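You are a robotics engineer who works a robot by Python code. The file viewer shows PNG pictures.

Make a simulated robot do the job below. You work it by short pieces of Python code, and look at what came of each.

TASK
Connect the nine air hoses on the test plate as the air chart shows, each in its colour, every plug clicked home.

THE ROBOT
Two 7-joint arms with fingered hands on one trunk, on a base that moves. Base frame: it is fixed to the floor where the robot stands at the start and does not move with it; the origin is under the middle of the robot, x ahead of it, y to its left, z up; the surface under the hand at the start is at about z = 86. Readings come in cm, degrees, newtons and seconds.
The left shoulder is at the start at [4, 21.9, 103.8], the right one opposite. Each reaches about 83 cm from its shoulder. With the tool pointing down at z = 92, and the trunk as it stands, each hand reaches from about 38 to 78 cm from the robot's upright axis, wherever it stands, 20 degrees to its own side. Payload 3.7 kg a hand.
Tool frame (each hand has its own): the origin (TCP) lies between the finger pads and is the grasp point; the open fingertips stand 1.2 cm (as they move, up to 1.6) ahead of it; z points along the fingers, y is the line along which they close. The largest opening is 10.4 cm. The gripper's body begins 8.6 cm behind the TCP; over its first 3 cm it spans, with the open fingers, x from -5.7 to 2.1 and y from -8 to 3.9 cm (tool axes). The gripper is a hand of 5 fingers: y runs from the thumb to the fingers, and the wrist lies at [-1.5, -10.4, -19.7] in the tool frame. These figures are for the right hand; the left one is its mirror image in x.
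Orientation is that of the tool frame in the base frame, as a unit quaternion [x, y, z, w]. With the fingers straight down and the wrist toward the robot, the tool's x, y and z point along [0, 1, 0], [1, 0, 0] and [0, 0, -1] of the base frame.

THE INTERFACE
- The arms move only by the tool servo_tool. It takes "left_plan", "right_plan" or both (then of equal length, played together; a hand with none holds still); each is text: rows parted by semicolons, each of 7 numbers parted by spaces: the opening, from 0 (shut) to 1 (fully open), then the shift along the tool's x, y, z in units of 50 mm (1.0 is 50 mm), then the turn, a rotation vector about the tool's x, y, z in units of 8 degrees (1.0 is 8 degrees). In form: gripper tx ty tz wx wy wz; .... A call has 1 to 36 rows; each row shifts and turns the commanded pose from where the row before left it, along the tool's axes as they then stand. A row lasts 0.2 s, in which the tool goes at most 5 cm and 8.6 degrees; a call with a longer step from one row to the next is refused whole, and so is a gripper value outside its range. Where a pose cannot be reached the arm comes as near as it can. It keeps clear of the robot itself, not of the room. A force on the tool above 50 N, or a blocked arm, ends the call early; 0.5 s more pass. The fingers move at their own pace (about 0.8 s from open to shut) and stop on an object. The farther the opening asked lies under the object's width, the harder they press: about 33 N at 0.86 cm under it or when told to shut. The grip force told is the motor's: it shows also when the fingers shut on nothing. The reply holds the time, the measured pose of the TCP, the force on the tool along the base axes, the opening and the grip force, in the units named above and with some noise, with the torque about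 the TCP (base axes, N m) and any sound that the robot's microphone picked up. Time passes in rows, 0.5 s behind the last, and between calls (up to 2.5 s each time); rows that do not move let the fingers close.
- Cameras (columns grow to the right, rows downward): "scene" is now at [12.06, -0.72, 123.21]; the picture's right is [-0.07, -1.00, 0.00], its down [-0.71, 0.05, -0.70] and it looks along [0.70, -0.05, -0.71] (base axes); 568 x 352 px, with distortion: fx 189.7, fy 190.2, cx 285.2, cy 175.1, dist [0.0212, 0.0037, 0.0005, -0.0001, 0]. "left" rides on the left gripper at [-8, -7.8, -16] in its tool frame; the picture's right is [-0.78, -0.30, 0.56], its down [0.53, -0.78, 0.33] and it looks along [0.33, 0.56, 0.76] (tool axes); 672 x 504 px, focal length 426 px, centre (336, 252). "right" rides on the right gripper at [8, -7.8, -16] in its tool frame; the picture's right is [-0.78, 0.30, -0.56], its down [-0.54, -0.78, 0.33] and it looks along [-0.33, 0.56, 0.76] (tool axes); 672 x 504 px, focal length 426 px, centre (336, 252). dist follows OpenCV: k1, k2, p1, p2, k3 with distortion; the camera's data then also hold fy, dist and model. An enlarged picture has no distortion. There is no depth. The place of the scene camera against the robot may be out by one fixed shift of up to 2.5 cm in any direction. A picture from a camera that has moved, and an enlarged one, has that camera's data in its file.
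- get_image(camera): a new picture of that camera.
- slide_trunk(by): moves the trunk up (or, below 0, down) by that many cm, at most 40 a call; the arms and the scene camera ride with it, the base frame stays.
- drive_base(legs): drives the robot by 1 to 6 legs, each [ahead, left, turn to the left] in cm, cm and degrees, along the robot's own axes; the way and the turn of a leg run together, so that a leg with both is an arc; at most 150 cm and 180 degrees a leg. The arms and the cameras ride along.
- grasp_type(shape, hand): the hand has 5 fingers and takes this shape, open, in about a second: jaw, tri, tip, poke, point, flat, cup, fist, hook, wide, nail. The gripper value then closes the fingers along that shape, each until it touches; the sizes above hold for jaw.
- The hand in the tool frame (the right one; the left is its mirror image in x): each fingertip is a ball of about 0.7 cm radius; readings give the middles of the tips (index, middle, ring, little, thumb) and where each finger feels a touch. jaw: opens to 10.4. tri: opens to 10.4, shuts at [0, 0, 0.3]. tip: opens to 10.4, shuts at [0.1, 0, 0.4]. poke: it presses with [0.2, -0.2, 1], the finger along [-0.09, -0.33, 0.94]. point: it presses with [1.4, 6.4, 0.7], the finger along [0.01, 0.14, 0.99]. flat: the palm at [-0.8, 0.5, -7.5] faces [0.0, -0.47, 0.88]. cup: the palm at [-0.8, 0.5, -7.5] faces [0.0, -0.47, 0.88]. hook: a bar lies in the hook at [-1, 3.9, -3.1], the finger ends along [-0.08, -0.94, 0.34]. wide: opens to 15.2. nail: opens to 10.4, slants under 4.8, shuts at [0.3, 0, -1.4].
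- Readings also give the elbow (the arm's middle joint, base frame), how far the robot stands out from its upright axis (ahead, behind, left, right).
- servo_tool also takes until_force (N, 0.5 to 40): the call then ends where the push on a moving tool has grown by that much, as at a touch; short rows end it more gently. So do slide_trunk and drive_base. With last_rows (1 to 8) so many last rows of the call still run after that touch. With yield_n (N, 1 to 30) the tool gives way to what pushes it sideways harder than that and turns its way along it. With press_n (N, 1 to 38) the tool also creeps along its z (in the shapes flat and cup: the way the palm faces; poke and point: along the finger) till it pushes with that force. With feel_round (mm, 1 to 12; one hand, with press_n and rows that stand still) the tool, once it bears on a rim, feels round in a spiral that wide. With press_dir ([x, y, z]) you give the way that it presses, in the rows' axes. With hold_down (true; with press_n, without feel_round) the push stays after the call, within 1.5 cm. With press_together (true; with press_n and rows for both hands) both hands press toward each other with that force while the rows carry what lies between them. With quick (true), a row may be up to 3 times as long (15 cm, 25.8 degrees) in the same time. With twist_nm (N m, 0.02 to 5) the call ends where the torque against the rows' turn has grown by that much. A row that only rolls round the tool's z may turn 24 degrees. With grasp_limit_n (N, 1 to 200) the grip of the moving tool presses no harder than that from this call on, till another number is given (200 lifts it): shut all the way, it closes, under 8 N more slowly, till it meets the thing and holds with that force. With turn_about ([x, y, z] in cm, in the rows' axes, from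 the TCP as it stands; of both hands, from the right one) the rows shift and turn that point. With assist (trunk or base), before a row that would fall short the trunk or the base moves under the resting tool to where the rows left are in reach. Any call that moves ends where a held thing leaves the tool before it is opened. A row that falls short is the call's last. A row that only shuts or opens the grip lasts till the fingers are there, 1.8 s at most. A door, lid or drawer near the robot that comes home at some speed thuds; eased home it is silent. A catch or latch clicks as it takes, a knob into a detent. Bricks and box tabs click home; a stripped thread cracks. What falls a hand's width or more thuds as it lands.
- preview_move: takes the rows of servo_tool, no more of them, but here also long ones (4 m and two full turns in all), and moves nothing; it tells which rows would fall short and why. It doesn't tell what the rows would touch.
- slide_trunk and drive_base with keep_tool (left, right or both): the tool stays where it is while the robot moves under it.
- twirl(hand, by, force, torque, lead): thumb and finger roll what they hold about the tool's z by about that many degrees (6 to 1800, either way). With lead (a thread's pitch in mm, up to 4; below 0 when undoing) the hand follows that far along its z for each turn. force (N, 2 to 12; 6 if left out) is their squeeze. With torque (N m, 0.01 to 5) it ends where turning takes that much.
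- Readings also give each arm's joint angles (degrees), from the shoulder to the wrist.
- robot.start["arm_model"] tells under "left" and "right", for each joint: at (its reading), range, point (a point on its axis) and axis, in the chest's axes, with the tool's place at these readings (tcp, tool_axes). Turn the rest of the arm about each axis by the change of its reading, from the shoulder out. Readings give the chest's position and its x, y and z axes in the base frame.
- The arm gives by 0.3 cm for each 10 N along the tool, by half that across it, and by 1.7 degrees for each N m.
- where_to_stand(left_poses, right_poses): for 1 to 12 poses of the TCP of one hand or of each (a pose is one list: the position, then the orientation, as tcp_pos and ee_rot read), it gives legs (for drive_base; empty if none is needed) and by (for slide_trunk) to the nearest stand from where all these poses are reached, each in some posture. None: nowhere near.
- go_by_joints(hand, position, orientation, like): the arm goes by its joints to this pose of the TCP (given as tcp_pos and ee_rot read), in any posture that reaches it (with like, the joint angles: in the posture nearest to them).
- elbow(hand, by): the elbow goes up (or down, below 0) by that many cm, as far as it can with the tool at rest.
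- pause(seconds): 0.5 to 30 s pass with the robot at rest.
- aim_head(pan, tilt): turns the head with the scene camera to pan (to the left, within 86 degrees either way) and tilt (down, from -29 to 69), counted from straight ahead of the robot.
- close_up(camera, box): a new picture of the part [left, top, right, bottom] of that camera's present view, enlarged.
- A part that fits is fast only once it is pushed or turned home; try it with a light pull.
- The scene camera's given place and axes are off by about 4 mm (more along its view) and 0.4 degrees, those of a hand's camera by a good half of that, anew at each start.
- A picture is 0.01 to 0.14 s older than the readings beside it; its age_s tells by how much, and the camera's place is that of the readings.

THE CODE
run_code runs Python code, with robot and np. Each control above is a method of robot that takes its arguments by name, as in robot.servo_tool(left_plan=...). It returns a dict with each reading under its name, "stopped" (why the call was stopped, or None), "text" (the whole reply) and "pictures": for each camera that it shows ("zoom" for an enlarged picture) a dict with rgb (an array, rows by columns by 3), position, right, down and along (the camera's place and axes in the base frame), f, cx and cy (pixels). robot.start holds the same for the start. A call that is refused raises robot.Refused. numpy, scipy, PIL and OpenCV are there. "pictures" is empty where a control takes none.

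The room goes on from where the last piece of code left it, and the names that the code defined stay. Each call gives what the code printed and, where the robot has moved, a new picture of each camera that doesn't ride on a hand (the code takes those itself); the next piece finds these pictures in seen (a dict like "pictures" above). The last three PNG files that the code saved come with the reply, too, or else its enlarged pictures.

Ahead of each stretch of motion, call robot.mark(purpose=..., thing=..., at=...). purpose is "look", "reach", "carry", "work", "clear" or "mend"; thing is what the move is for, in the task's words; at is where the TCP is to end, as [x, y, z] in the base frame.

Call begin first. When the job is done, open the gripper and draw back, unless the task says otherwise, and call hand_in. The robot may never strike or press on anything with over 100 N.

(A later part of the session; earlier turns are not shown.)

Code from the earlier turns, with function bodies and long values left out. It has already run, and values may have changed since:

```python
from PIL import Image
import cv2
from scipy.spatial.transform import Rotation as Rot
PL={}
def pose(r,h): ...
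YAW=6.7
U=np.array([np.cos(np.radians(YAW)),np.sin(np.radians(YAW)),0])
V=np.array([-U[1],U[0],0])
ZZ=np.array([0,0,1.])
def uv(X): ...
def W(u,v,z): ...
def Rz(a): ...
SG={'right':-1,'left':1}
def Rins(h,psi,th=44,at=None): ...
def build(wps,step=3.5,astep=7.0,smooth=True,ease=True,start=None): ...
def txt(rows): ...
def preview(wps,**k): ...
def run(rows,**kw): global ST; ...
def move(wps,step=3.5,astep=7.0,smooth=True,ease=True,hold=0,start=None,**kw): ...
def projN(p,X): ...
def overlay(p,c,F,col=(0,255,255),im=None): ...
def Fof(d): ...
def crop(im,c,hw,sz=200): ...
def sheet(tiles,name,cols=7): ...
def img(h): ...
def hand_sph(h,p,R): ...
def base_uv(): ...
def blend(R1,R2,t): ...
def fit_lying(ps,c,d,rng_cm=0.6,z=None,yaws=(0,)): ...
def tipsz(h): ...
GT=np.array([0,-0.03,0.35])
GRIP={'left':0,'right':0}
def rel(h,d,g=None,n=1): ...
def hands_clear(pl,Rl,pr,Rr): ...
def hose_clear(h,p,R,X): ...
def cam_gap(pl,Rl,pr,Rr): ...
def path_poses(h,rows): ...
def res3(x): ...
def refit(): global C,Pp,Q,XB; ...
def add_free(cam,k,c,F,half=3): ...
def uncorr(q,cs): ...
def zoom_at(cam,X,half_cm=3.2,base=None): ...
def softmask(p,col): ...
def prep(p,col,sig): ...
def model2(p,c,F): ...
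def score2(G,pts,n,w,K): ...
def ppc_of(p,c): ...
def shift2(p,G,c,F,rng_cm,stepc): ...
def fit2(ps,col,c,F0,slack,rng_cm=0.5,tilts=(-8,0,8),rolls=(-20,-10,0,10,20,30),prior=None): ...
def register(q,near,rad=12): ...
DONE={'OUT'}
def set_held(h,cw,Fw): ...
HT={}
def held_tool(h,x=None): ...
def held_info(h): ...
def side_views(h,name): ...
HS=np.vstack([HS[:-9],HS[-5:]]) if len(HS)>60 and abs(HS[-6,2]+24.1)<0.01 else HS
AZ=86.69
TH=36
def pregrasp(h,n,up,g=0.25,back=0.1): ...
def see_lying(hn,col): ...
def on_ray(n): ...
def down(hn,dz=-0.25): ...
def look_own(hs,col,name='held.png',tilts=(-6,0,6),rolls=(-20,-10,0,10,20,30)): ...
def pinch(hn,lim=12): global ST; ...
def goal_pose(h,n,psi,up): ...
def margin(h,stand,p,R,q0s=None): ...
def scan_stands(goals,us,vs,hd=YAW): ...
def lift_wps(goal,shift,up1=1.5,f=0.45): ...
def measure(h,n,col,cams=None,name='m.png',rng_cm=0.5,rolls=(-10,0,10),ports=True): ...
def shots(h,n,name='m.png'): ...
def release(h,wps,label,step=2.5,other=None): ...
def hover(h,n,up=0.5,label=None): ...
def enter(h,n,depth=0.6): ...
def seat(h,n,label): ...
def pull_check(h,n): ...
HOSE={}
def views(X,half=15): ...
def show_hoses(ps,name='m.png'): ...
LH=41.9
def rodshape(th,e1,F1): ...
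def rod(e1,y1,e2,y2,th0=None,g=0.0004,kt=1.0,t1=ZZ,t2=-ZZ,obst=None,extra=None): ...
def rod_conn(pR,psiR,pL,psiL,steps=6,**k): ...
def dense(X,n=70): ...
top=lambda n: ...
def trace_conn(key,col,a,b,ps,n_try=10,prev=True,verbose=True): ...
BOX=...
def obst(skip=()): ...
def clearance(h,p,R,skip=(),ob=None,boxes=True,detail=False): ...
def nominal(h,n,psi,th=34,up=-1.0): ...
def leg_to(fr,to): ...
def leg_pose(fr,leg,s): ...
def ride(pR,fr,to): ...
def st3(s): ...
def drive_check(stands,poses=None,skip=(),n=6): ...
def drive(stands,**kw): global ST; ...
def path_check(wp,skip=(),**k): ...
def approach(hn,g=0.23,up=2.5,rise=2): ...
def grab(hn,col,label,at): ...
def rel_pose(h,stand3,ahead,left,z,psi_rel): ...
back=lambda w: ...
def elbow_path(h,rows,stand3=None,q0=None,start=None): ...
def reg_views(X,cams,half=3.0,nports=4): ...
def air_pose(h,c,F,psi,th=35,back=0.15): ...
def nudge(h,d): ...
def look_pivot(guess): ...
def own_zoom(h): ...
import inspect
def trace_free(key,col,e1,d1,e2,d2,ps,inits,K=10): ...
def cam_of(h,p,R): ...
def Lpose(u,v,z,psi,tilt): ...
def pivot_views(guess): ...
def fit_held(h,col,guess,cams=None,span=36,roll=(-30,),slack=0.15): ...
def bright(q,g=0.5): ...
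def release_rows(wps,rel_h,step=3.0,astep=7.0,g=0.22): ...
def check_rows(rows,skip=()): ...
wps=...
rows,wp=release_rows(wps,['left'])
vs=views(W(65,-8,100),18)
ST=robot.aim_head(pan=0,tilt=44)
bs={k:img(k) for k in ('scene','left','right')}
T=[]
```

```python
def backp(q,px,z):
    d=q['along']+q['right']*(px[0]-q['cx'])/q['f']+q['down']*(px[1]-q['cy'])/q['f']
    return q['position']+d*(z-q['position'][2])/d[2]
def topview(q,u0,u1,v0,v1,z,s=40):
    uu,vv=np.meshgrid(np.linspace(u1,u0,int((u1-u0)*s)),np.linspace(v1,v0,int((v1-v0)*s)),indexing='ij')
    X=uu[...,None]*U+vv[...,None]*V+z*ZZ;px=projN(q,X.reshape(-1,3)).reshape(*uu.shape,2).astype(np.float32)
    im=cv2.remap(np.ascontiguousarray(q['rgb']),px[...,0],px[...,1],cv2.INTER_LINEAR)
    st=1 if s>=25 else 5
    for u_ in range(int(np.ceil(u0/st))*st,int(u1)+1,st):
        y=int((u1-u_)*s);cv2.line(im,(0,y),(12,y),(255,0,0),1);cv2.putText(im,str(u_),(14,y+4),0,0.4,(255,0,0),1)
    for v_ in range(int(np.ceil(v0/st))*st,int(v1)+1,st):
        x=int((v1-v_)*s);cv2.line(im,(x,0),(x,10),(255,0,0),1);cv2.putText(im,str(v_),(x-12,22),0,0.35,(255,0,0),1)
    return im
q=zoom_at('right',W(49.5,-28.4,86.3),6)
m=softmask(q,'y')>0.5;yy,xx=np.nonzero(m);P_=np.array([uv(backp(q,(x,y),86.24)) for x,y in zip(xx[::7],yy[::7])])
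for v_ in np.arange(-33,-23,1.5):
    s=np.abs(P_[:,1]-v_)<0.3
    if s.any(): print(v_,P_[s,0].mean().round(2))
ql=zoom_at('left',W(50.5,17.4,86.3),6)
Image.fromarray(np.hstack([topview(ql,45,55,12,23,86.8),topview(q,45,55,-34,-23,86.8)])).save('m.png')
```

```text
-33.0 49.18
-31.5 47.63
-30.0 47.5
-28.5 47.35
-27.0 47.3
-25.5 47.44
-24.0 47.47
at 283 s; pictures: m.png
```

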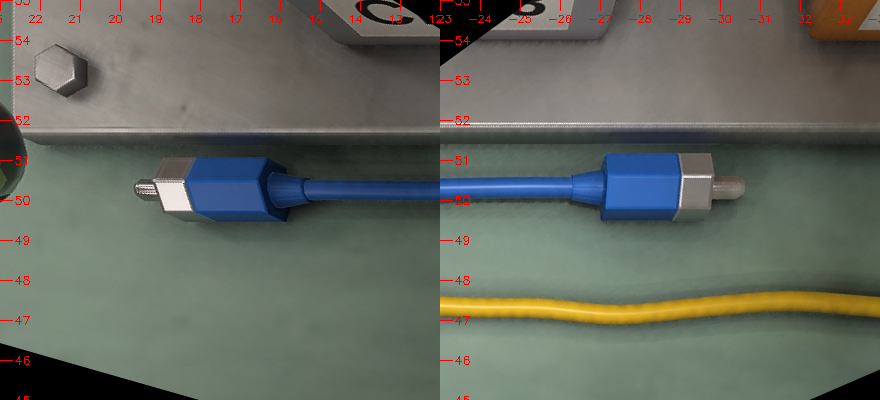

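```python
print(ST['left_fingertips'],ST['right_fingertips'])
def tips_of(h,w): return np.array([-SG[h]*0.1,0.7+w/2,0.42]),np.array([-SG[h]*0.1,-0.7-w/2,0.28])
def rake_pose(h,u,v,z,psi,tilt,w,dz):
    """index tip at (u,v,z); thumb tip dz lower"""
    ti,tt=tips_of(h,w);R=Rins(h,psi,tilt);ax=np.cross(R[:,1],ZZ)
    d=R@(ti-tt);ro=np.arcsin(dz/np.linalg.norm(d))-np.arcsin(d[2]/np.linalg.norm(d))
    R=Rot.from_rotvec(ax*ro).as_matrix()@R
    return (W(u,v,z)-R@ti,R,w/10.4)
def rake_wps(h):
    if h=='right':
        v=-28.45;S=[(51.9,89.6,-35,10,2.6,0.85),(51.9,87.65,-35,10,2.6,0.85),(51.0,87.6,-35,10,2.6,0.8),(50.2,87.15,-33,8,2.6,0.35),(49.4,86.95,-30,5,2.6,0.15),(49.9,87.0,-18,0,3.7,0.2)]
    else:
        v=17.45;S=[(51.9,89.6,0,-5,2.4,0.3),(51.9,87.65,0,-5,2.4,0.3),(51.0,87.6,0,-8,2.4,0.3),(50.2,87.15,0,-10,2.4,0.1),(49.4,86.95,0,-12,2.4,0),(49.9,87.2,0,-16,2.4,0)]
    return [rake_pose(h,s[0],v,*s[1:]) for s in S]
RW={h:rake_wps(h) for h in ('left','right')}
def clear2(h,p,R,w):
    global HS
    H0=HS.copy();HS=HS.copy();d=(w-1.4)/2
    HS[0:4,1]+=d*np.linspace(1,0.7,4);HS[4:8,1]+=d*np.linspace(0.7,0.35,4);HS[8:12,1]+=d*np.linspace(0.35,0,4)
    out=clearance(h,p,R,detail=True)
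    S,r=hand_sph(h,p,R);HS=H0
    a=np.array([uv(s) for s in S]);o=[]
    for b in BOX[2:6]: o.append((np.linalg.norm(np.maximum(0,np.stack([np.maximum(b[0]-0.1-a[:,0],a[:,0]-b[1]),np.maximum(b[2]-a[:,1],a[:,1]-b[3]),a[:,2]-b[4]],1)),axis=1)-r).min())
    return out,round(min(o),2)
for h in RW:
    for p,R,g in RW[h]:
        ti,tt=tips_of(h,g*10.4);print(h,uv(p+R@ti),uv(p+R@tt),clear2(h,p,R,g*10.4))
preview(RW,step=2)
```

```text
[[-0.05, 1.63, 0.38], [0.75, -0.43, -4.72], [2.46, -0.7, -5.4], [3.66, -0.76, -6.29], [0.04, -1.71, 0.3]] [[-0.03, 1.56, 0.41], [-0.87, -0.39, -4.69], [-2.51, -0.71, -5.57], [-3.61, -0.91, -6.13], [-0.01, -1.69, 0.3]]
left [51.9  17.45 89.6 ] [48.11 17.44 89.3 ] ('1.8 block s5', np.float64(1.81))
left [51.9  17.45 87.65] [48.11 17.44 87.35] ('0.1 block s0', np.float64(1.33))
left [51.   17.45 87.6 ] [47.21 17.43 87.3 ] ('0.4 block s0', np.float64(1.41))
left [50.2  17.45 87.15] [46.4  17.43 87.05] ('0.7 block s1', np.float64(1.65))
left [49.4  17.45 86.95] [45.6  17.42 86.95] ('1.0 block s3', np.float64(2.09))
left [49.9  17.45 87.2 ] [46.1  17.41 87.2 ] ('0.9 block s2', np.float64(1.55))
right [ 51.9  -28.45  89.6 ] [ 48.68 -26.23  88.75] ('0.5 block s3', np.float64(0.44))
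right [ 51.9  -28.45  87.65] [ 48.68 -26.23  86.8 ] ('0.1 block s0', np.float64(0.32))
right [ 51.   -28.45  87.6 ] [ 47.77 -26.22  86.8 ] ('0.4 block s0', np.float64(1.18))
right [ 50.2  -28.45  87.15] [ 46.85 -26.29  86.8 ] ('0.8 block s1', np.float64(1.46))
right [ 49.4  -28.45  86.95] [ 45.93 -26.46  86.8 ] ('1.2 block s2', np.float64(1.93))
right [ 49.9  -28.45  87.  ] [ 45.05 -26.87  86.8 ] ('0.9 block s2', np.float64(1.49))
13 rows: every row is in reach
left fingertips at the last pose, as now bent (base frame): [[47.3, 23.3, 87.3], [45.2, 22.4, 92.3], [44.7, 23.8, 93.5], [44.5, 24.7, 94.5], [44.0, 22.9, 87.2]]
right fingertips at the last pose, as now bent (base frame): [[52.0, -22.4, 86.9], [49.5, -22.8, 91.9], [48.9, -24.3, 92.8], [48.5, -25.3, 93.4], [48.8, -21.7, 86.8]]
at 283 s; pictures: scene
```

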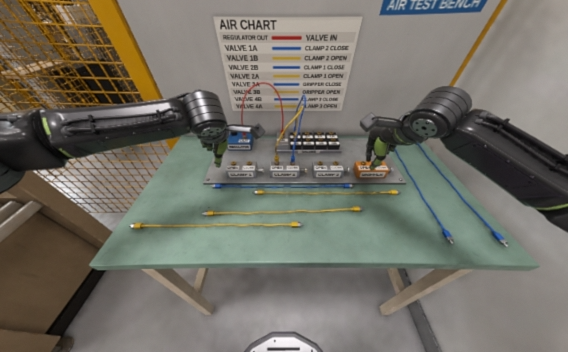

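```python
RW['right'][0]=rake_pose('right',51.6,-28.45,90.0,-40,16,2.7,0.85)
RW['right'][1]=rake_pose('right',51.85,-28.45,87.65,-40,16,2.7,0.85)
RW['right'][2]=rake_pose('right',51.0,-28.45,87.6,-38,13,2.7,0.8)
print([clear2('right',p,R,g*10.4) for p,R,g in RW['right'][:3]])
robot.mark(purpose='reach',thing='blue hose lying along the plate edge',at=RW['right'][1][0].round(1).tolist())
move({h:RW[h][:2] for h in RW},step=2.2,astep=6)
for h in RW: print(h,tipsz(h)[1].tolist())
T=[]
for h,n in (('left','b1L'),('right','b1R')):
    for k in ('scene',h):
        q=zoom_at(k,PL[n][0]-W(0.5,0,0),4)
        if q is not None: T.append(crop(np.asarray(q['rgb']),projN(q,PL[n][0]-W(0.5,0,0)),4*ppc_of(q,PL[n][0]),460))
sheet(T,'m.png',4)
```

```text
[('1.1 block s3', np.float64(0.98)), ('0.1 block s0', np.float64(0.63)), ('0.4 block s0', np.float64(1.34))]
t 285.6 stopped: None | base [-6.8, -6.88, 6.3] chest z 117.46
  left uvz [49.9  17.62 88.02] F [0.1, 0.4, 1.7] T [-0.01, -0.04, -0.01] w 2.31 gf 0.0 q [82, 49, -99, 101, 37, -59, 70]
  right uvz [ 50.06 -27.21  87.63] F [0.4, 0.6, 4.4] T [0.05, 0.04, -0.02] w 2.61 gf 0.1 q [49, 40, -63, 105, 8, -85, 99]
  >> left_touch: [[-0.34, 2.08, 1.2], -, -, -, -]
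  >> right_touch: [-, -, -, -, [-0.53, -2.17, 1.1]]
  >> left joints allow a turn about the tool's z of: [40.0, -160.0]
  >> right joints allow a turn about the tool's z of: [90.0, -80.0]
  >> stops so far: 1
   err left [-0.07  0.11  0.17] deg 0.2
   err right [-0.06  0.07  0.11] deg 0.2
left [[51.873883472010505, 17.715508106015438, 87.89432871749553], [47.88616151865772, 17.662923428699763, 87.55801268389041]]
right [[51.70592096442807, -28.34468653349554, 87.766566297981], [48.668276696140445, -25.88588065650302, 86.86457352716388]]
at 286 s; pictures: scene, m.png
```

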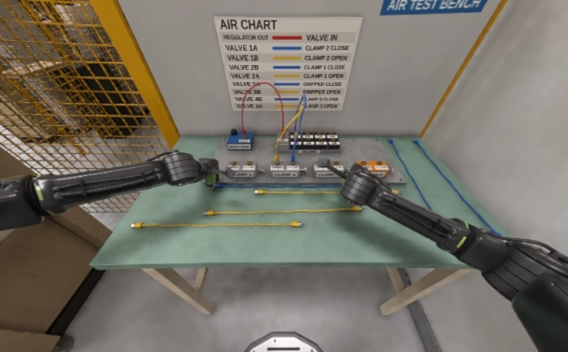

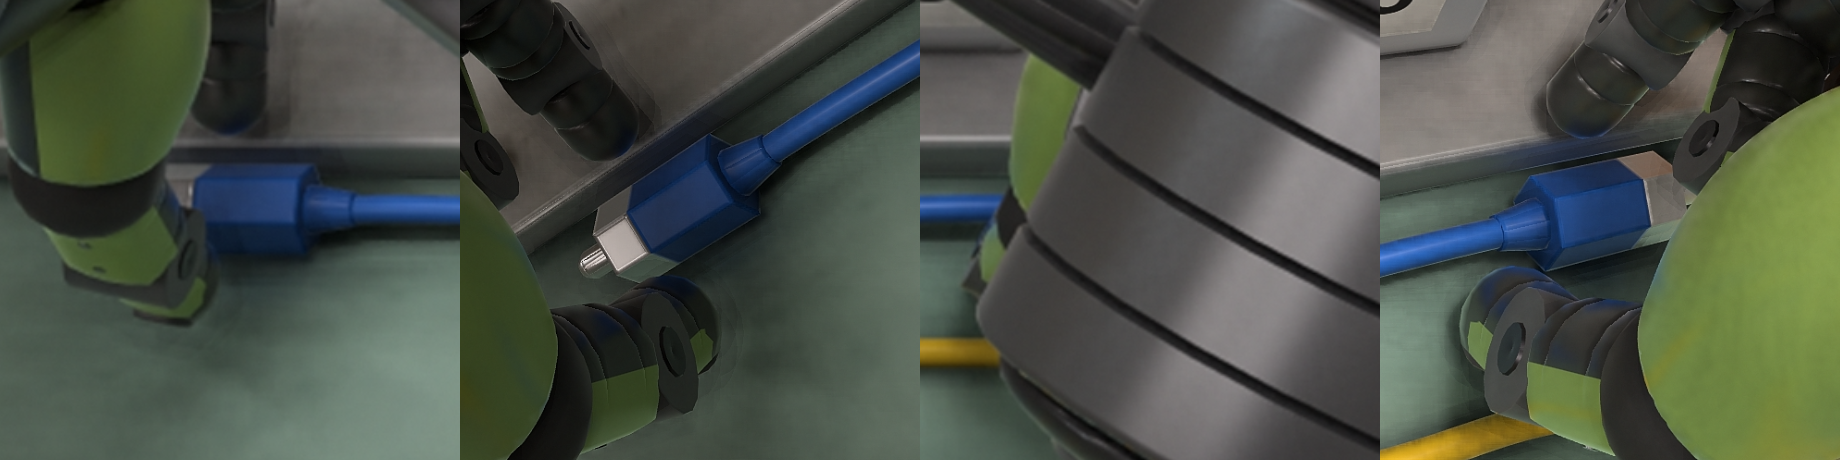

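```python
st={h:RW[h][1][:2] for h in RW}
R2={'right':[rake_pose('right',51.1,-28.45,87.62,-38,14,2.7,0.7),rake_pose('right',50.3,-28.45,87.2,-34,9,2.7,0.3),rake_pose('right',49.4,-28.45,87.05,-30,5,2.7,0.15),rake_pose('right',49.9,-28.45,87.1,-18,0,3.7,0.2)],
    'left':[rake_pose('left',51.1,17.35,87.65,0,-8,2.4,0.3),rake_pose('left',50.3,17.35,87.2,0,-10,2.4,0.1),rake_pose('left',49.4,17.35,87.05,0,-12,2.4,0),rake_pose('left',49.9,17.35,87.4,0,-16,2.4,0)]}
robot.mark(purpose='work',thing='pull the blue hose clear of the plate edge',at=R2['right'][-1][0].round(1).tolist())
move(R2,step=0.55,astep=4,start=st,smooth=False)
for h in RW: print(h,tipsz(h)[1].round(2).tolist())
T=[]
for h,n in (('left','b1L'),('right','b1R')):
    for k in ('scene',h):
        q=zoom_at(k,PL[n][0]-W(2.5,0,0),4.5)
        if q is not None: T.append(crop(np.asarray(q['rgb']),projN(q,PL[n][0]-W(2.5,0,0)),4.5*ppc_of(q,PL[n][0]),460))
sheet(T,'m.png',4)
```

```text
t 288.1 stopped: None | base [-6.8, -6.88, 6.3] chest z 117.52
  right uvz [ 47.47 -27.68  87.36] F [0.8, -0.6, 1.0] T [-0.03, 0.04, 0.0] w 3.91 gf 0.1 q [55, 44, -65, 104, 27, -83, 73]
  left uvz [48.11 17.43 87.92] F [0.1, -0.1, 0.1] T [-0.04, -0.06, 0.03] w 2.23 gf 0.0 q [85, 44, -103, 102, 39, -71, 68]
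  >> right_touch: [-, -, -, -, [0.39, -3.1, 1.23]]
  >> left joints allow a turn about the tool's z of: [150.0, -150.0]
  >> right joints allow a turn about the tool's z of: [120.0, -210.0]
  >> stops so far: 1
   err right [0.04 0.07 0.01] deg 0.2
   err left [0.13 0.1  0.16] deg 0.2
left [[50.07, 17.58, 87.66], [46.07, 17.52, 87.64]]
right [[49.84, -28.47, 87.1], [44.84, -26.91, 86.89]]
at 288 s; pictures: scene, m.png
```

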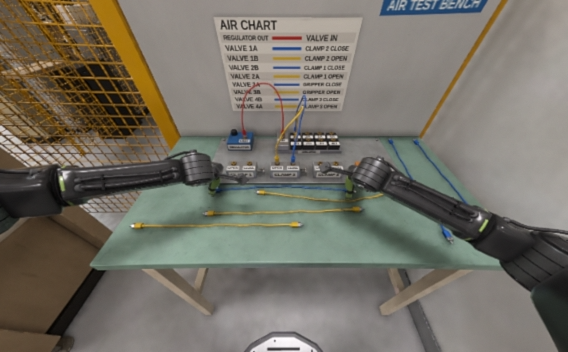

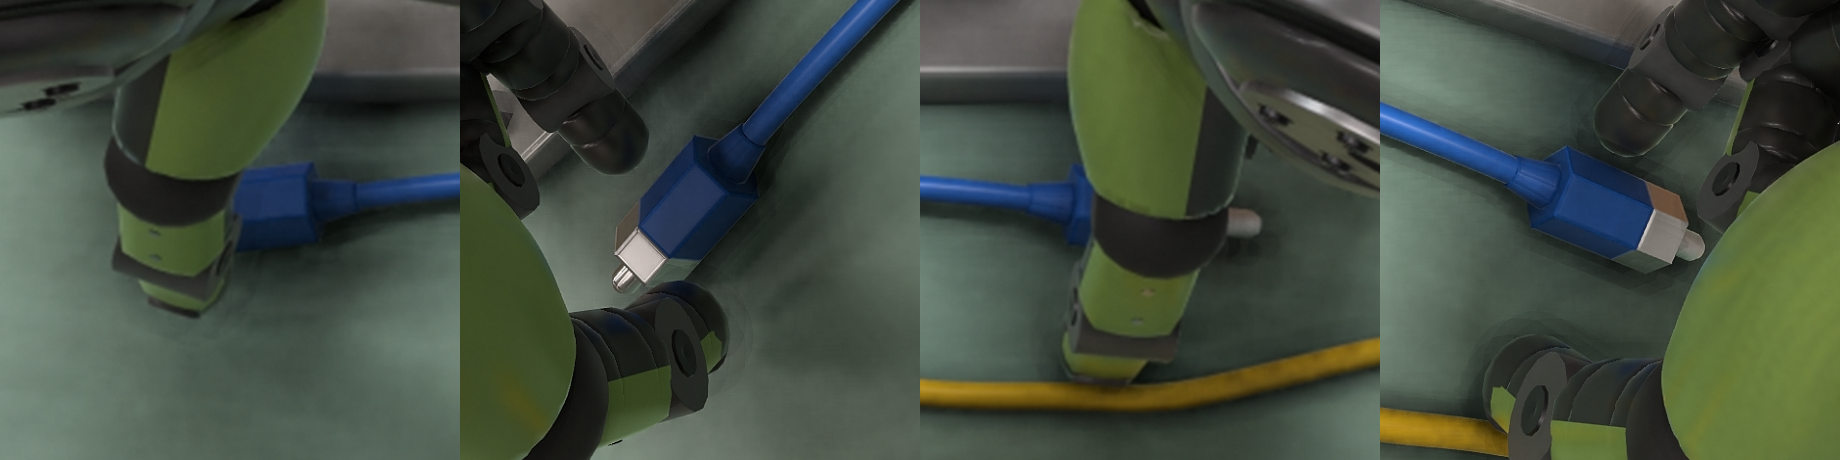

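```python
T=[]
for h,n,yaw in (('left','b1L',8),('right','b1R',-6)):
    c=PL[n][0]-2.4*U;d=Rz(yaw)@PL[n][1];q=zoom_at(h,c,3)
    c1,d1,sc=fit_lying([q],c,d,0.7,yaws=(-6,-3,0,3,6))
    c2,F2,ss,T2,_=fit2([q],'b',c1,Fof(d1),[0],0.2,tilts=(0,),rolls=(-15,0,15,30))
    print(h,uv(c1),uv(d1),sc,'| free',uv(c2),uv(F2[:,0]),ss,'roll',np.degrees(np.arcsin(F2[2,1])).round(0));PL[n]=(c1,d1);T+=[cv2.resize(overlay(q,c1,Fof(d1)),(587,440))]+T2
Image.fromarray(np.hstack(T)).save('m.png')
hn={'left':'b1L','right':'b1R'}
for h,n in hn.items():
    for up in (0.9,-0.15):
        g=pregrasp(h,n,up,g=0.23);print(h,up,clear2(h,g[0],g[1],2.4))
```

```text
left [48.24 17.25 86.69] [-0.16  0.99  0.  ] 0.5095699779323317 | free [48.54 17.77 86.15] [-0.19  0.98  0.02] [8.4] roll 2.0
right [ 48.18 -28.37  86.69] [-0.16 -0.99  0.  ] 0.6380946585606887 | free [ 48.37 -28.68  86.26] [-0.18 -0.98  0.04] [8.8] roll -1.0
left 0.9 ('0.4 block s7', np.float64(0.26))
left -0.15 ('-0.3 block s3', np.float64(0.26))
right 0.9 ('0.4 block s7', np.float64(0.31))
right -0.15 ('-0.3 block s3', np.float64(0.31))
at 288 s; pictures: none, as the robot has not moved
```

```python
PLN={'b1L':(W(47.35,17.35,86.69),Rz(9)@V),'b1R':(W(47.3,-28.4,86.69),Rz(-9)@-V)}
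old={n:PL[n] for n in PLN};PL.update(PLN)
wp={}
for h,n in hn.items():
    g=pregrasp(h,n,0.35,g=0.215);p,R=pose(ST,h);ti,tt=tips_of(h,2.25)
    print(h,clear2(h,g[0],g[1],2.25),uv(g[0]+g[1]@ti),uv(g[0]+g[1]@tt),clear2(h,g[0]-0.5*ZZ,g[1],2.25))
    i0=p+R@np.array(ST[h+'_fingertips'][0]);i1=g[0]+g[1]@ti
    L=[]
    for t,s in ((0.3,0.35),(0.65,0.9)):
        Rm=blend(R,g[1],t);w=ST[h+'_grip_width']*(1-min(1,t*1.5))+2.25*min(1,t*1.5);im_=i0+(i1-i0)*s;im_[2]=87.2
        L.append((im_-Rm@tips_of(h,w)[0],Rm,w/10.4));print('  ',clear2(h,L[-1][0],Rm,w),uv(L[-1][0]+Rm@tips_of(h,w)[1]))
    wp[h]=L+[g]
preview(wp);print(cam_gap(*wp['left'][-1][:2],*wp['right'][-1][:2]))
```

```text
left ('0.6 block s3', np.float64(1.18)) [49.2  17.54 87.03] [45.62 16.86 86.89] ('0.3 block s5', np.float64(1.18))
   ('0.8 block s2', np.float64(1.2)) [46.13 17.33 87.21]
   ('0.9 block s3', np.float64(1.35)) [45.67 17.07 87.16]
right ('0.7 block s3', np.float64(1.22)) [ 49.15 -28.59  87.03] [ 45.57 -27.91  86.89] ('0.3 block s5', np.float64(1.22))
   ('1.1 block s2', np.float64(1.39)) [ 45.22 -27.26  86.96]
   ('1.1 block s3', np.float64(1.28)) [ 45.63 -27.72  87.02]
10 rows: every row is in reach
left fingertips at the last pose, as now bent (base frame): [[46.9, 23.2, 87.0], [45.4, 19.0, 90.5], [44.9, 19.2, 92.3], [44.7, 19.3, 93.7], [43.2, 22.1, 86.8]]
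right fingertips at the last pose, as now bent (base frame): [[52.9, -22.8, 87.1], [49.9, -19.1, 90.7], [49.5, -19.3, 92.5], [49.3, -19.5, 93.7], [47.6, -22.6, 86.9]]
1.0559186994077328
at 288 s; pictures: scene
```

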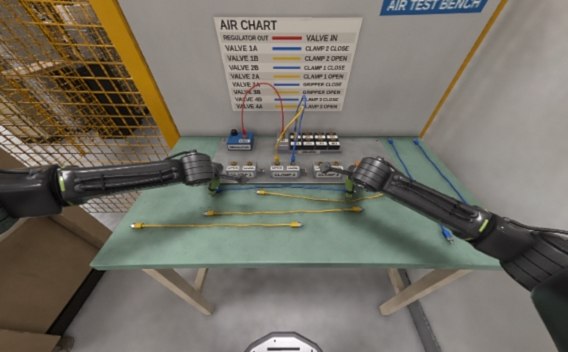

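```python
PL.update({'b1L':(W(47.35,17.35,86.69),Rz(6.5)@V),'b1R':(W(47.3,-28.4,86.69),Rz(-6.5)@-V)})
for h,n in hn.items(): wp[h][-1]=pregrasp(h,n,0.35,g=0.215)
print(cam_gap(*wp['left'][-1][:2],*wp['right'][-1][:2]))
robot.mark(purpose='reach',thing='both plugs of the blue hose',at=wp['right'][-1][0].round(1).tolist())
move(wp,step=1.0,astep=6)
PL.update({'b1L':(W(47.6,17.25,86.69),Rz(11)@V),'b1R':(W(47.55,-28.35,86.69),Rz(-11)@-V)})
see_lying(hn,'b')
for h in hn: print(h,tipsz(h)[1].round(2).tolist())
```

```text
1.5871252825885787
t 290.9 stopped: None | base [-6.79, -6.88, 6.3] chest z 117.29
  left uvz [47.36 16.99 87.23] F [0.1, 0.9, -0.4] T [-0.03, -0.01, 0.02] w 2.13 gf 0.1 q [84, 18, -115, 86, 33, -104, 66]
  right uvz [ 47.32 -28.06  87.26] F [0.6, -1.0, -0.2] T [0.0, 0.0, -0.01] w 1.99 gf 0.0 q [67, 22, -91, 86, 11, -110, 49]
  >> left joints allow a turn about the tool's z of: [130.0, -60.0]
  >> right joints allow a turn about the tool's z of: [60.0, -130.0]
  >> stops so far: 1
   err left [-0.05  0.02 -0.02] deg 0.1
   err right [-0.04 -0.04  0.01] deg 0.3
left b1L was [47.6  17.25 86.69] on table [47.94 16.78 86.69] yaw 106.5 (was 107.7) 0.57 | free [48.45 18.25 86.47] [-0.28  0.96  0.02] [5.9]
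right b1R was [ 47.55 -28.35  86.69] on table [ 47.92 -29.45  86.69] yaw -96.0 (was -94.3) 0.48 | free [ 47.89 -29.21  86.74] [-0.19 -0.98  0.01] [6.1]
left [[49.26, 17.54, 87.19], [45.37, 16.99, 86.94]]
right [[49.12, -28.52, 87.14], [45.49, -28.06, 87.01]]
at 291 s; pictures: scene, m.png
```

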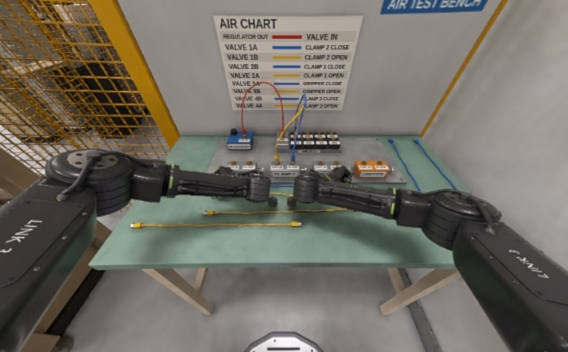

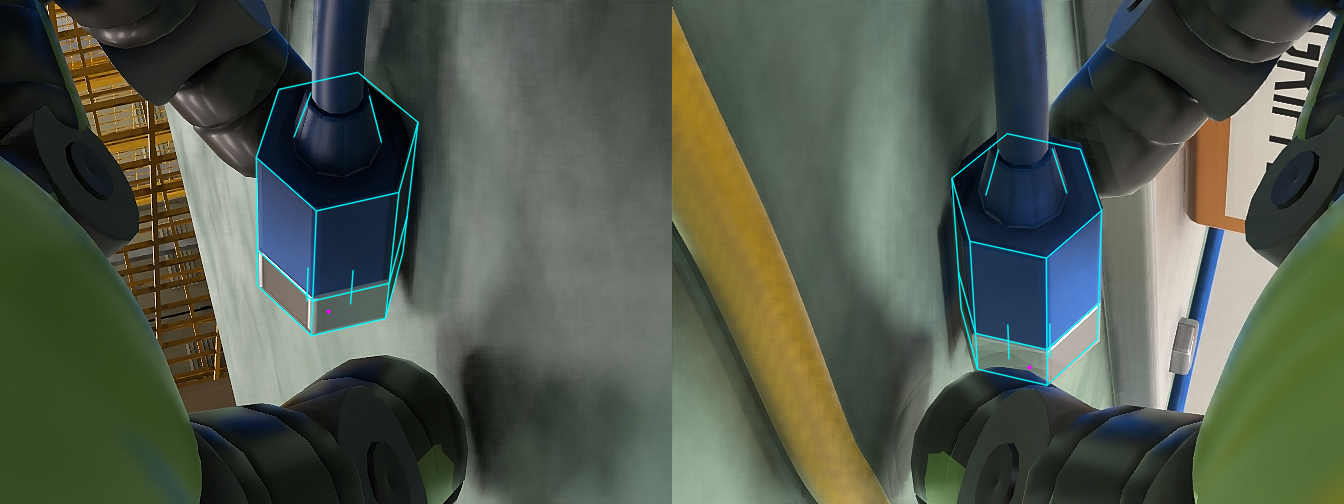

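```python
PL.update({'b1L':(W(47.75,17.2,86.69),Rz(7)@V),'b1R':(W(47.6,-28.7,86.69),Rz(-7)@-V)})
wp={h:[pregrasp(h,n,-0.18,g=0.175)] for h,n in hn.items()}
print([clear2(h,*wp[h][0][:2],1.8) for h in hn],cam_gap(*wp['left'][0][:2],*wp['right'][0][:2]))
move(wp,step=0.5,hold=1)
for h in hn: print(h,tipsz(h)[1].round(2).tolist())
Image.fromarray(np.hstack([bright(own_zoom(h),0.65) for h in hn])).save('m.png')
```

```text
[('0.1 block s5', np.float64(0.94)), ('0.2 block s5', np.float64(1.09))] 1.6265046646026953
t 292.0 stopped: None | base [-6.8, -6.87, 6.3] chest z 117.5
  left uvz [47.67 16.87 86.89] F [-2.5, 0.0, 5.6] T [0.04, 0.1, 0.04] w 1.67 gf 0.0 q [83, 17, -115, 84, 33, -103, 66]
  right uvz [ 47.64 -28.23  86.78] F [-0.7, 1.0, 4.1] T [-0.04, 0.07, 0.01] w 1.69 gf 0.1 q [67, 21, -92, 84, 12, -109, 50]
  >> left_touch: [[-0.32, 1.79, 1.31], -, -, -, [0.0, -2.17, 1.17]]
  >> right_touch: [[0.3, 1.78, 1.3], -, -, -, [0.0, -2.0, 1.08]]
  >> left joints allow a turn about the tool's z of: [120.0, -60.0]
  >> right joints allow a turn about the tool's z of: [70.0, -120.0]
  >> stops so far: 1
   err left [-0.14  0.05  0.17] deg 0.3
   err right [-0.02  0.09  0.06] deg 0.2
left [[49.19, 17.39, 86.75], [45.86, 17.11, 86.82]]
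right [[49.14, -28.7, 86.64], [45.88, -28.44, 86.74]]
at 292 s; pictures: scene, m.png
```

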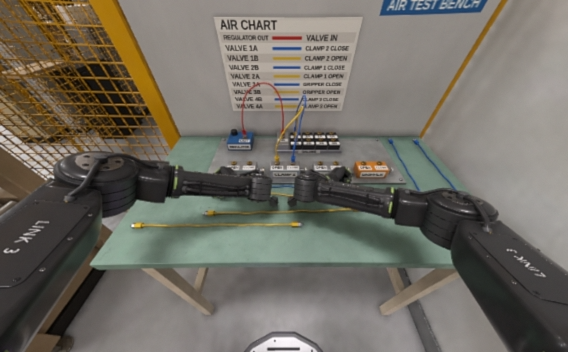

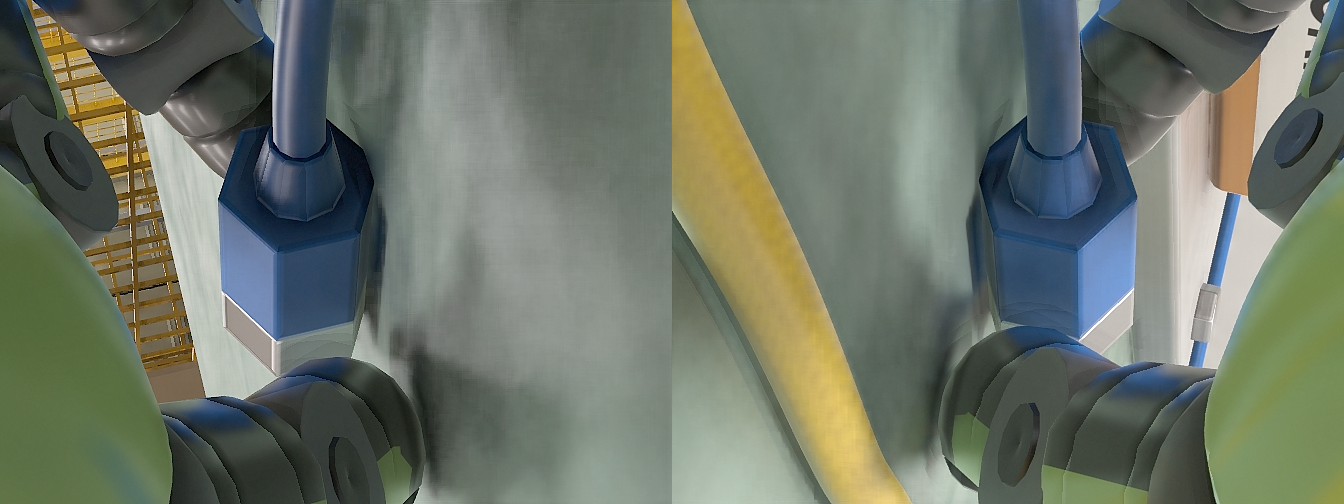

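```python
pinch(hn)
wp={h:[(pose(ST,h)[0]+ZZ*2.2-0.3*PL[n][1],None,0)] for h,n in hn.items()}
robot.mark(purpose='carry',thing='blue hose to VALVE 2B and CLAMP 1 CLOSE',at=nominal('right','2B',5,35,1.5)[0].round(1).tolist())
move(wp,step=0.9)
look_own(list(hn),'b')
```

```text
t 292.7 stopped: None | base [-6.79, -6.88, 6.3] chest z 117.49
  left uvz [47.98 16.89 86.89] F [1.0, 1.5, 6.8] T [0.08, -0.03, -0.01] w 0.59 gf 12.2 q [83, 17, -115, 83, 33, -103, 66]
  right uvz [ 47.69 -28.28  86.89] F [0.5, -1.1, 4.7] T [-0.08, -0.01, -0.02] w 1.06 gf 12.5 q [67, 21, -92, 84, 12, -109, 50]
  >> left_touch: [[-0.08, 1.13, 0.81], -, -, -, [0.12, -1.01, 0.6]]
  >> right_touch: [[0.14, 0.99, 0.69], -, -, -, [0.02, -0.93, 0.66]]
  >> left joints allow a turn about the tool's z of: [120.0, -60.0]
  >> right joints allow a turn about the tool's z of: [70.0, -120.0]
  >> stops so far: 1
left [[-0.01, 1.3, 0.51], [0.17, -1.4, 0.3]]
right [[0.17, 1.19, 0.49], [-0.2, -1.42, 0.28]]
t 294.1 stopped: None | base [-6.8, -6.88, 6.3] chest z 117.33
  left uvz [47.86 16.56 88.85] F [0.4, -0.2, 0.6] T [-0.01, -0.02, 0.03] w 0.55 gf 5.4 q [85, 18, -113, 86, 34, -105, 64]
  right uvz [ 47.71 -28.13  88.99] F [-0.1, -0.2, 0.7] T [-0.02, 0.0, 0.0] w 0.91 gf 4.9 q [69, 21, -90, 86, 13, -112, 49]
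  >> left_touch: [[0.15, 0.69, 0.36], -, -, -, [-0.15, -0.78, 0.5]]
  >> right_touch: [[-0.01, 0.65, 0.27], -, -, -, [0.1, -0.89, 0.41]]
  >> left joints allow a turn about the tool's z of: [120.0, -60.0]
  >> right joints allow a turn about the tool's z of: [10.0, -130.0]
  >> stops so far: 1
   err left [-0.16 -0.03 -0.24] 
   err right [-0.01 -0.15 -0.1 ] 
left theta 37 side -4 | n-off plug 0.44 tips [0.38 0.09] | along 0.08 y 0.38 roll -11 [4.9]
right theta 37 side -2 | n-off plug 0.39 tips [0.32 0.1 ] | along 0.15 y 0.38 roll 11 [5.3]
at 294 s; pictures: scene, held.png
```

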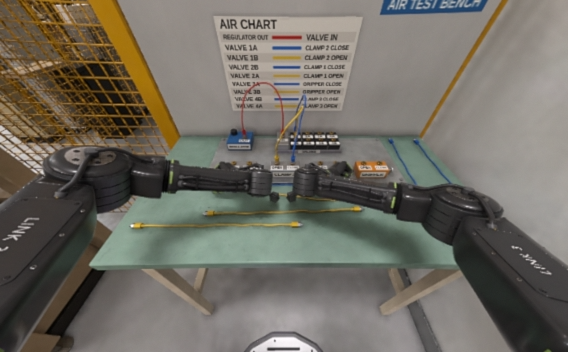

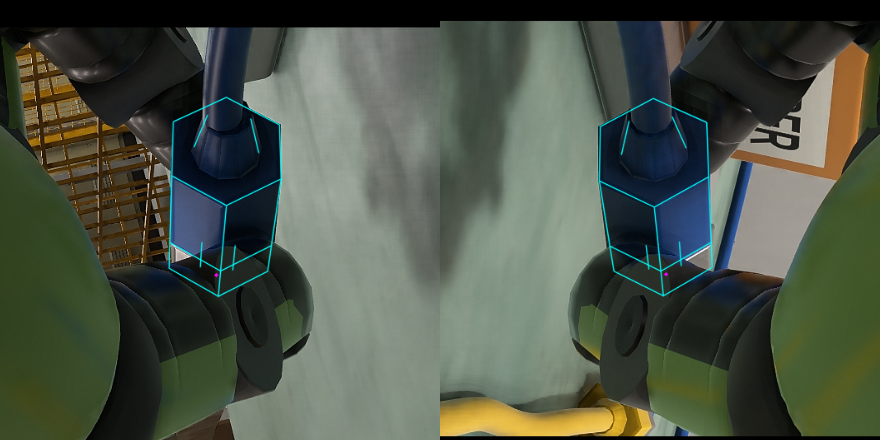

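```python
gR=goal_pose('right','2B',3,-1);gL=goal_pose('left','C1C',0,-1)
print(clearance('right',*gR,skip=('2B',),detail=True),clearance('left',*gL,skip=('C1C',),detail=True))
scan_stands([('left',gL),('right',gR)],[4,8,12],[-14,-10,-6,-2])
```

```text
1.1 block s16 1.1 block s16
4 [(-14, [39, 47]), (-10, [36, 52]), (-6, [35, 56]), (-2, [34, 59])]
8 [(-14, [30, 53]), (-10, [27, 58]), (-6, [26, 62]), (-2, [25, 66])]
12 [(-14, [22, 55]), (-10, [19, 54]), (-6, [18, 54]), (-2, [17, 56])]
at 294 s; pictures: none, as the robot has not moved
```

```python
stand=(5,-7,YAW);b=base_uv();shift=W(stand[0]-b[0],stand[1]-b[1],0)
hiR=goal_pose('right','2B',3,6.5);hiR=(hiR[0]-3.5*V-2*U,hiR[1]);hiL=goal_pose('left','C1C',0,6.5)
wp=lift_wps({'left':hiL,'right':hiR},shift)
for h in wp: print(h,[uv(w[0]).round(1).tolist() for w in wp[h]])
rows=build(wp,step=2.5,astep=6);check_rows(rows)
drive_check([stand],poses={h:wp[h][-1][:2] for h in wp})
```

```text
left [[47.9, 16.2, 90.3], [46.7, 13.6, 99.0], [44.2, 7.7, 100.8]]
right [[47.8, -27.7, 90.5], [50.8, -25.1, 99.0], [57.0, -19.0, 100.8]]
18 rows every row is in reach
left clear [1.1, 2.2, 3.2, 4.2, 5.3, 6.4, 7.5, 8.6, 9.1, 9.4, 9.8, 10.1, 10.4, 10.8, 11.1, 11.5, 11.8, 11.9]
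right clear [1.3, 1.9, 2.5, 3.2, 4.1, 4.9, 5.7, 6.7, 7.1, 7.2, 7.3, 7.4, 7.6, 7.5, 7.6, 7.7, 7.9, 7.7]
elbow -44.7
hand gap 0.5
drive clearance {'left': [10.6, 9.6, 9.0, 8.6, 8.1, 8.0], 'right': [7.9, 8.0, 8.5, 7.8, 7.3, 7.0]}
at 294 s; pictures: scene
```

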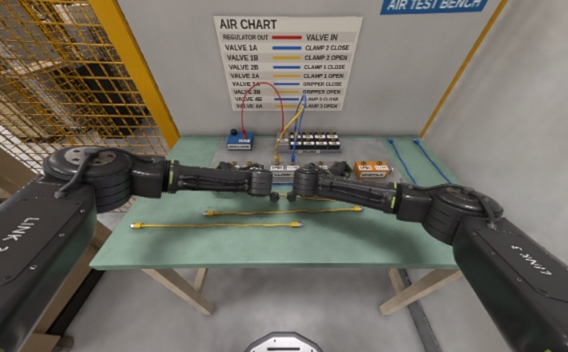

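```python
for h in wp:
    p,R=pose(ST,h);a=R@HT[h][1][:,0];wp[h][0]=(p+2*ZZ-0.4*a,blend(R,wp[h][-1][1],0.1),0)
rows=build(wp,step=2.5,astep=6)
print(min(cam_gap(*a,*b) for a,b in zip(path_poses('left',rows['left']),path_poses('right',rows['right']))))
move(wp,step=2.5,astep=6)
look_own(['left','right'],'b',rolls=(-10,0,10))
def trace_held(key,col,e,vs,prev=True):
    """e: two ends, each a hand name or a port name"""
    E=[]
    for k in e:
        if k in ('left','right'): p,R=pose(ST,k);c,F=HT[k];a=R@F[:,0];E.append((p+R@c-2.1*a,-a))
        else: E.append((top(k),ZZ))
    (e1,d1),(e2,d2)=E;s=np.linspace(0,1,8)[1:-1];ch=np.linalg.norm(e2-e1);hh=np.sqrt(max(LH**2-ch*ch,1))/2.35;n=np.cross(ZZ,(e2-e1)/ch)
    ini=[e1+(e2-e1)*((1-np.cos(np.pi*s))/2)[:,None]+np.outer(np.sin(np.pi*s),(ZZ*np.cos(np.radians(l))+n*np.sin(np.radians(l)))*hh) for l in (0,35,-35)]
    trace_free(key,col,e1,d1,e2,d2,vs,ini)
vs=views(W(55,-6,104),20)
trace_held('2B','b',('right','left'),vs);show_hoses(vs)
```

```text
1.2853044867842858
t 298.5 stopped: None | base [-6.79, -6.88, 6.3] chest z 117.37
  left uvz [ 44.3    7.56 100.71] F [-0.3, 0.0, 0.0] T [0.0, -0.01, -0.02] w 0.55 gf 5.3 q [78, 61, -80, 115, 65, -41, 74]
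  right uvz [ 57.02 -19.03 100.73] F [0.0, -0.3, 0.3] T [0.0, 0.0, 0.0] w 0.97 gf 5.5 q [60, 33, -41, 77, 70, -61, 35]
  >> left_touch: [[0.13, 0.66, 0.39], -, -, -, [0.04, -0.82, 0.49]]
  >> right_touch: [[-0.17, 0.74, 0.27], -, -, -, [0.0, -0.81, 0.42]]
  >> left joints allow a turn about the tool's z of: [20.0, -160.0]
  >> right joints allow a turn about the tool's z of: [100.0, -70.0]
  >> stops so far: 1
   err left [ 0.08 -0.17 -0.09] deg 0.3
   err right [ 0.02 -0.01 -0.07] deg 0.2
left theta 39 side -1 | n-off plug 0.23 tips [0.44 0.04] | along 0.05 y 0.26 roll -8 [6.1]
right theta 41 side 0 | n-off plug 0.39 tips [0.33 0.08] | along 0.05 y 0.16 roll 7 [6.2]
2B 3.0 [[57.1, -18.5, 102.5], [56.8, -18.1, 105.2], [56.3, -17.0, 108.0], [55.6, -15.3, 110.4], [54.7, -13.0, 112.3], [53.6, -10.5, 113.6], [52.4, -7.8, 114.4], [51.0, -5.1, 114.7], [49.6, -2.4, 114.3], [48.1, 0.1, 113.3], [46.8, 2.4, 111.8], [45.6, 4.5, 109.9], [44.9, 6.1, 107.5], [44.5, 7.0, 104.5]]
at 299 s; pictures: scene, held.png, m.png
```

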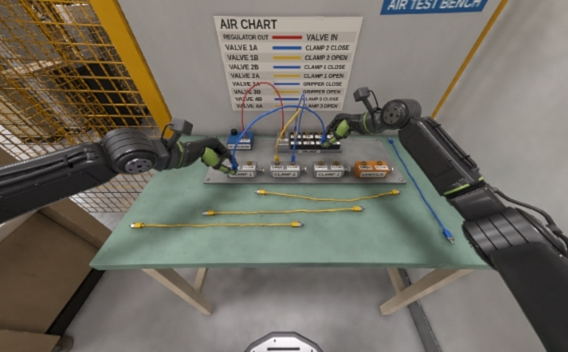

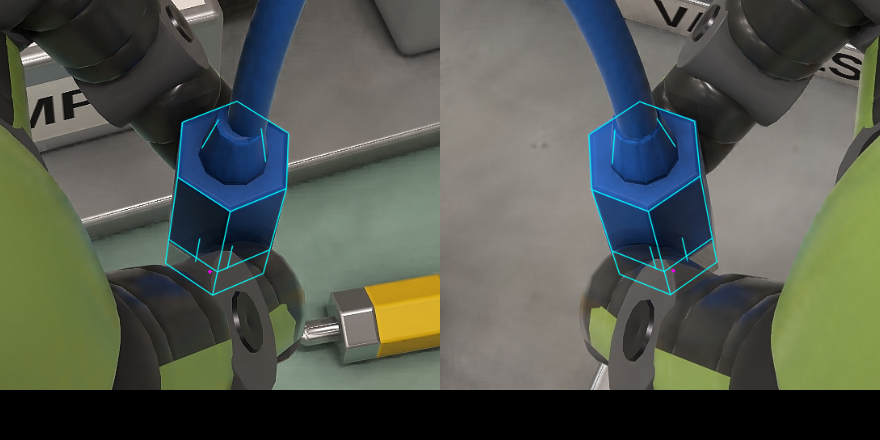

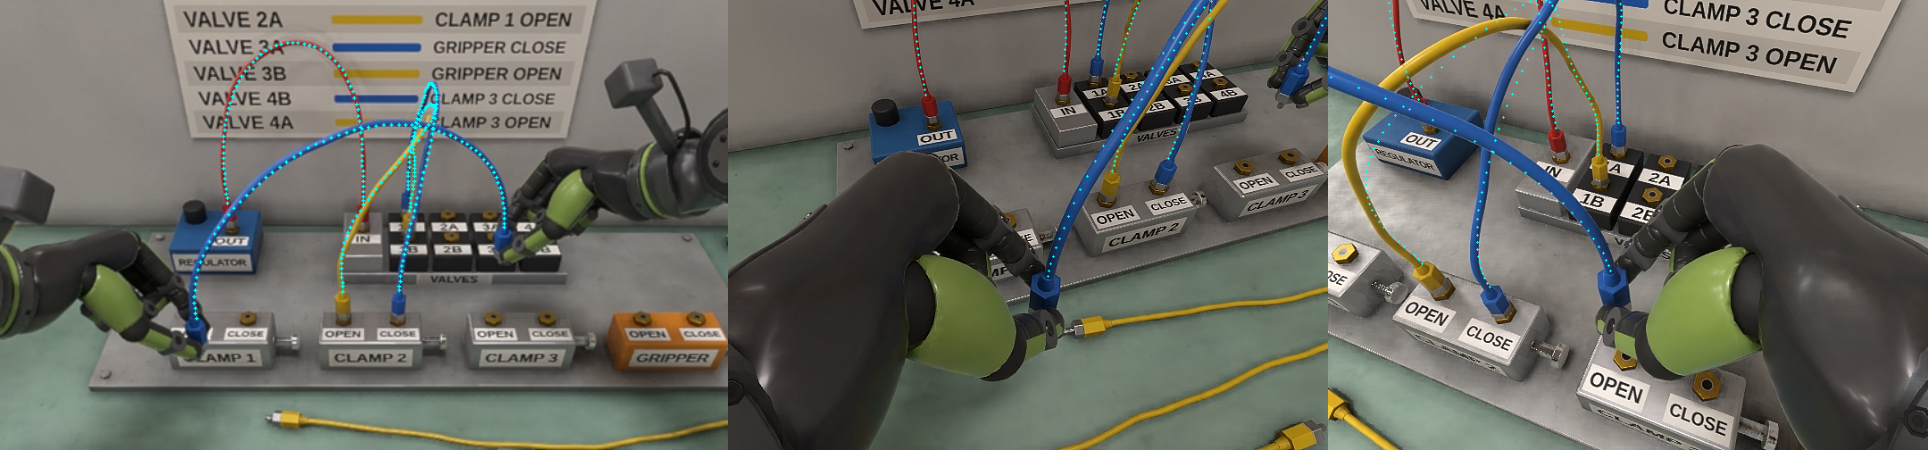

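```python
trace_conn('1B','y','1B','C2O',vs,n_try=3)
trace_conn('1A','b','1A','C2C',vs,n_try=0)
def hose_gap(k,shift,others):
    X=HOSE[k][0]+shift
    return {o:round(np.linalg.norm(X[:,None]-HOSE[o][0][None],axis=2).min(),1) for o in others}
for t in np.linspace(0,1,6): print(t,hose_gap('2B',shift*t,['1A','1B']))
show_hoses(vs)
```

```text
1B 5.3 [[72.0, -10.9, 95.0], [71.7, -11.1, 99.1], [70.3, -10.9, 103.0], [68.1, -11.3, 106.5], [65.0, -11.9, 109.3], [61.2, -11.2, 110.4], [57.8, -9.2, 109.3], [56.3, -6.7, 106.4], [56.1, -4.7, 102.6], [56.7, -3.7, 98.5]]
1A 5.8 [[76.8, -10.9, 95.0], [77.0, -10.9, 99.4], [76.6, -11.5, 103.7], [74.7, -12.3, 107.3], [71.4, -12.7, 109.8], [67.3, -12.6, 110.3], [63.4, -11.9, 108.9], [60.4, -11.1, 106.1], [58.4, -10.2, 102.5], [57.3, -9.5, 98.5]]
0.0 {'1A': np.float64(7.5), '1B': np.float64(5.6)}
0.2 {'1A': np.float64(6.1), '1B': np.float64(4.2)}
0.4 {'1A': np.float64(4.8), '1B': np.float64(3.1)}
0.6000000000000001 {'1A': np.float64(3.7), '1B': np.float64(2.8)}
0.8 {'1A': np.float64(2.9), '1B': np.float64(3.2)}
1.0 {'1A': np.float64(2.4), '1B': np.float64(4.2)}
at 299 s; pictures: m.png
```

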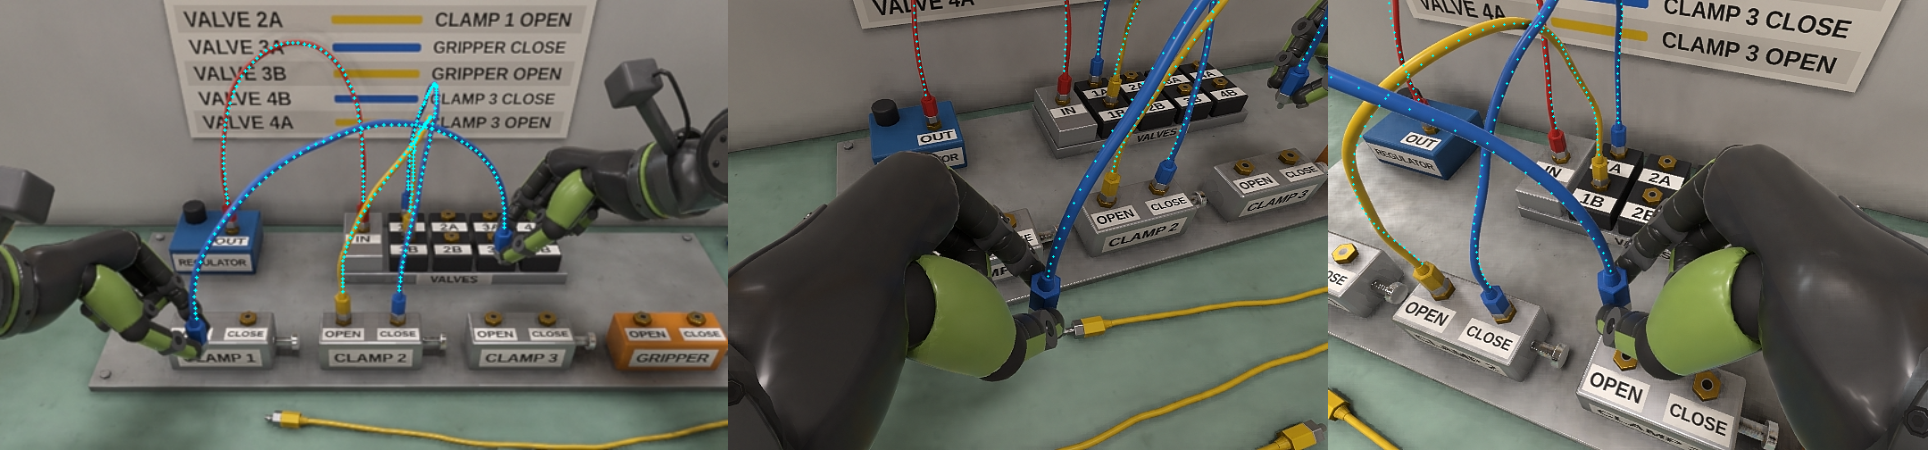

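```python
drive([stand])
gR=goal_pose('right','2B',3,1.4);gL=goal_pose('left','C1C',0,4.0)
pR,RR=pose(ST,'right');pL,RL=pose(ST,'left')
wp={'right':[(gR[0]-2.5*V+1.5*ZZ,gR[1],0),(*gR,0)],'left':[((pL+gL[0])/2,gL[1],0),(*gL,0)]}
move(wp,step=1.2,astep=4)
measure('right','2B','b');Image.open('m.png').save('c.png')
vs=views(W(65,-6,102),18)
Image.fromarray(np.hstack([cv2.resize(np.asarray(q['rgb']),(int(q['rgb'].shape[1]*450/q['rgb'].shape[0]),450)) for q in vs])).save('m.png')
```

```text
t 300.5 stopped: None | base [5.93, -5.48, 7.1] chest z 117.34
  left uvz [ 56.66   7.24 100.81] F [-0.2, -0.7, -1.0] T [0.02, 0.0, -0.01] w 0.55 gf 5.5 q [78, 61, -80, 115, 65, -41, 74]
  right uvz [ 69.52 -19.29 100.67] F [-0.3, 0.5, -0.4] T [-0.03, -0.01, 0.0] w 0.97 gf 4.8 q [60, 33, -41, 77, 70, -61, 35]
  >> left_touch: [[0.08, 0.77, 0.39], -, -, -, [0.1, -0.8, 0.53]]
  >> right_touch: [[-0.07, 0.69, 0.29], -, -, -, [0.0, -0.77, 0.39]]
  >> stops so far: 1
  base uv [ 5.25 -6.13  0.  ]
t 302.9 stopped: None | base [5.93, -5.48, 7.1] chest z 117.34
  right uvz [ 71.72 -16.32  95.74] F [0.0, 0.4, 0.0] T [0.01, 0.02, 0.01] w 0.97 gf 5.5 q [59, 26, -42, 66, 70, -56, 30]
  left uvz [56.94  6.69 98.21] F [-0.5, -0.1, 0.1] T [-0.01, 0.01, 0.01] w 0.54 gf 5.3 q [75, 59, -81, 112, 66, -38, 72]
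  >> left_touch: [[0.15, 0.65, 0.33], -, -, -, [0.05, -0.88, 0.44]]
  >> right_touch: [[-0.13, 0.79, 0.36], -, -, -, [-0.1, -0.77, 0.4]]
  >> left joints allow a turn about the tool's z of: [10.0, -170.0]
  >> right joints allow a turn about the tool's z of: [80.0, -50.0]
  >> stops so far: 1
   err right [-0.07  0.15  0.09] deg 0.4
   err left [ 0.01  0.13 -0.11] deg 0.2
right ['right:0 0.00', 'scene:3 0.03', 'left:4 0.09'] [5.5, 5.0, 7.9] theta 42 side -0 | n-off plug 0.10 tips [0.34 0.09] | along -0.16 y 0.12 roll 8 | axis [-0.   -0.02 -1.  ] tip-port [-0.11 -0.19  1.7 ]
at 303 s; pictures: scene, c.png, m.png
```

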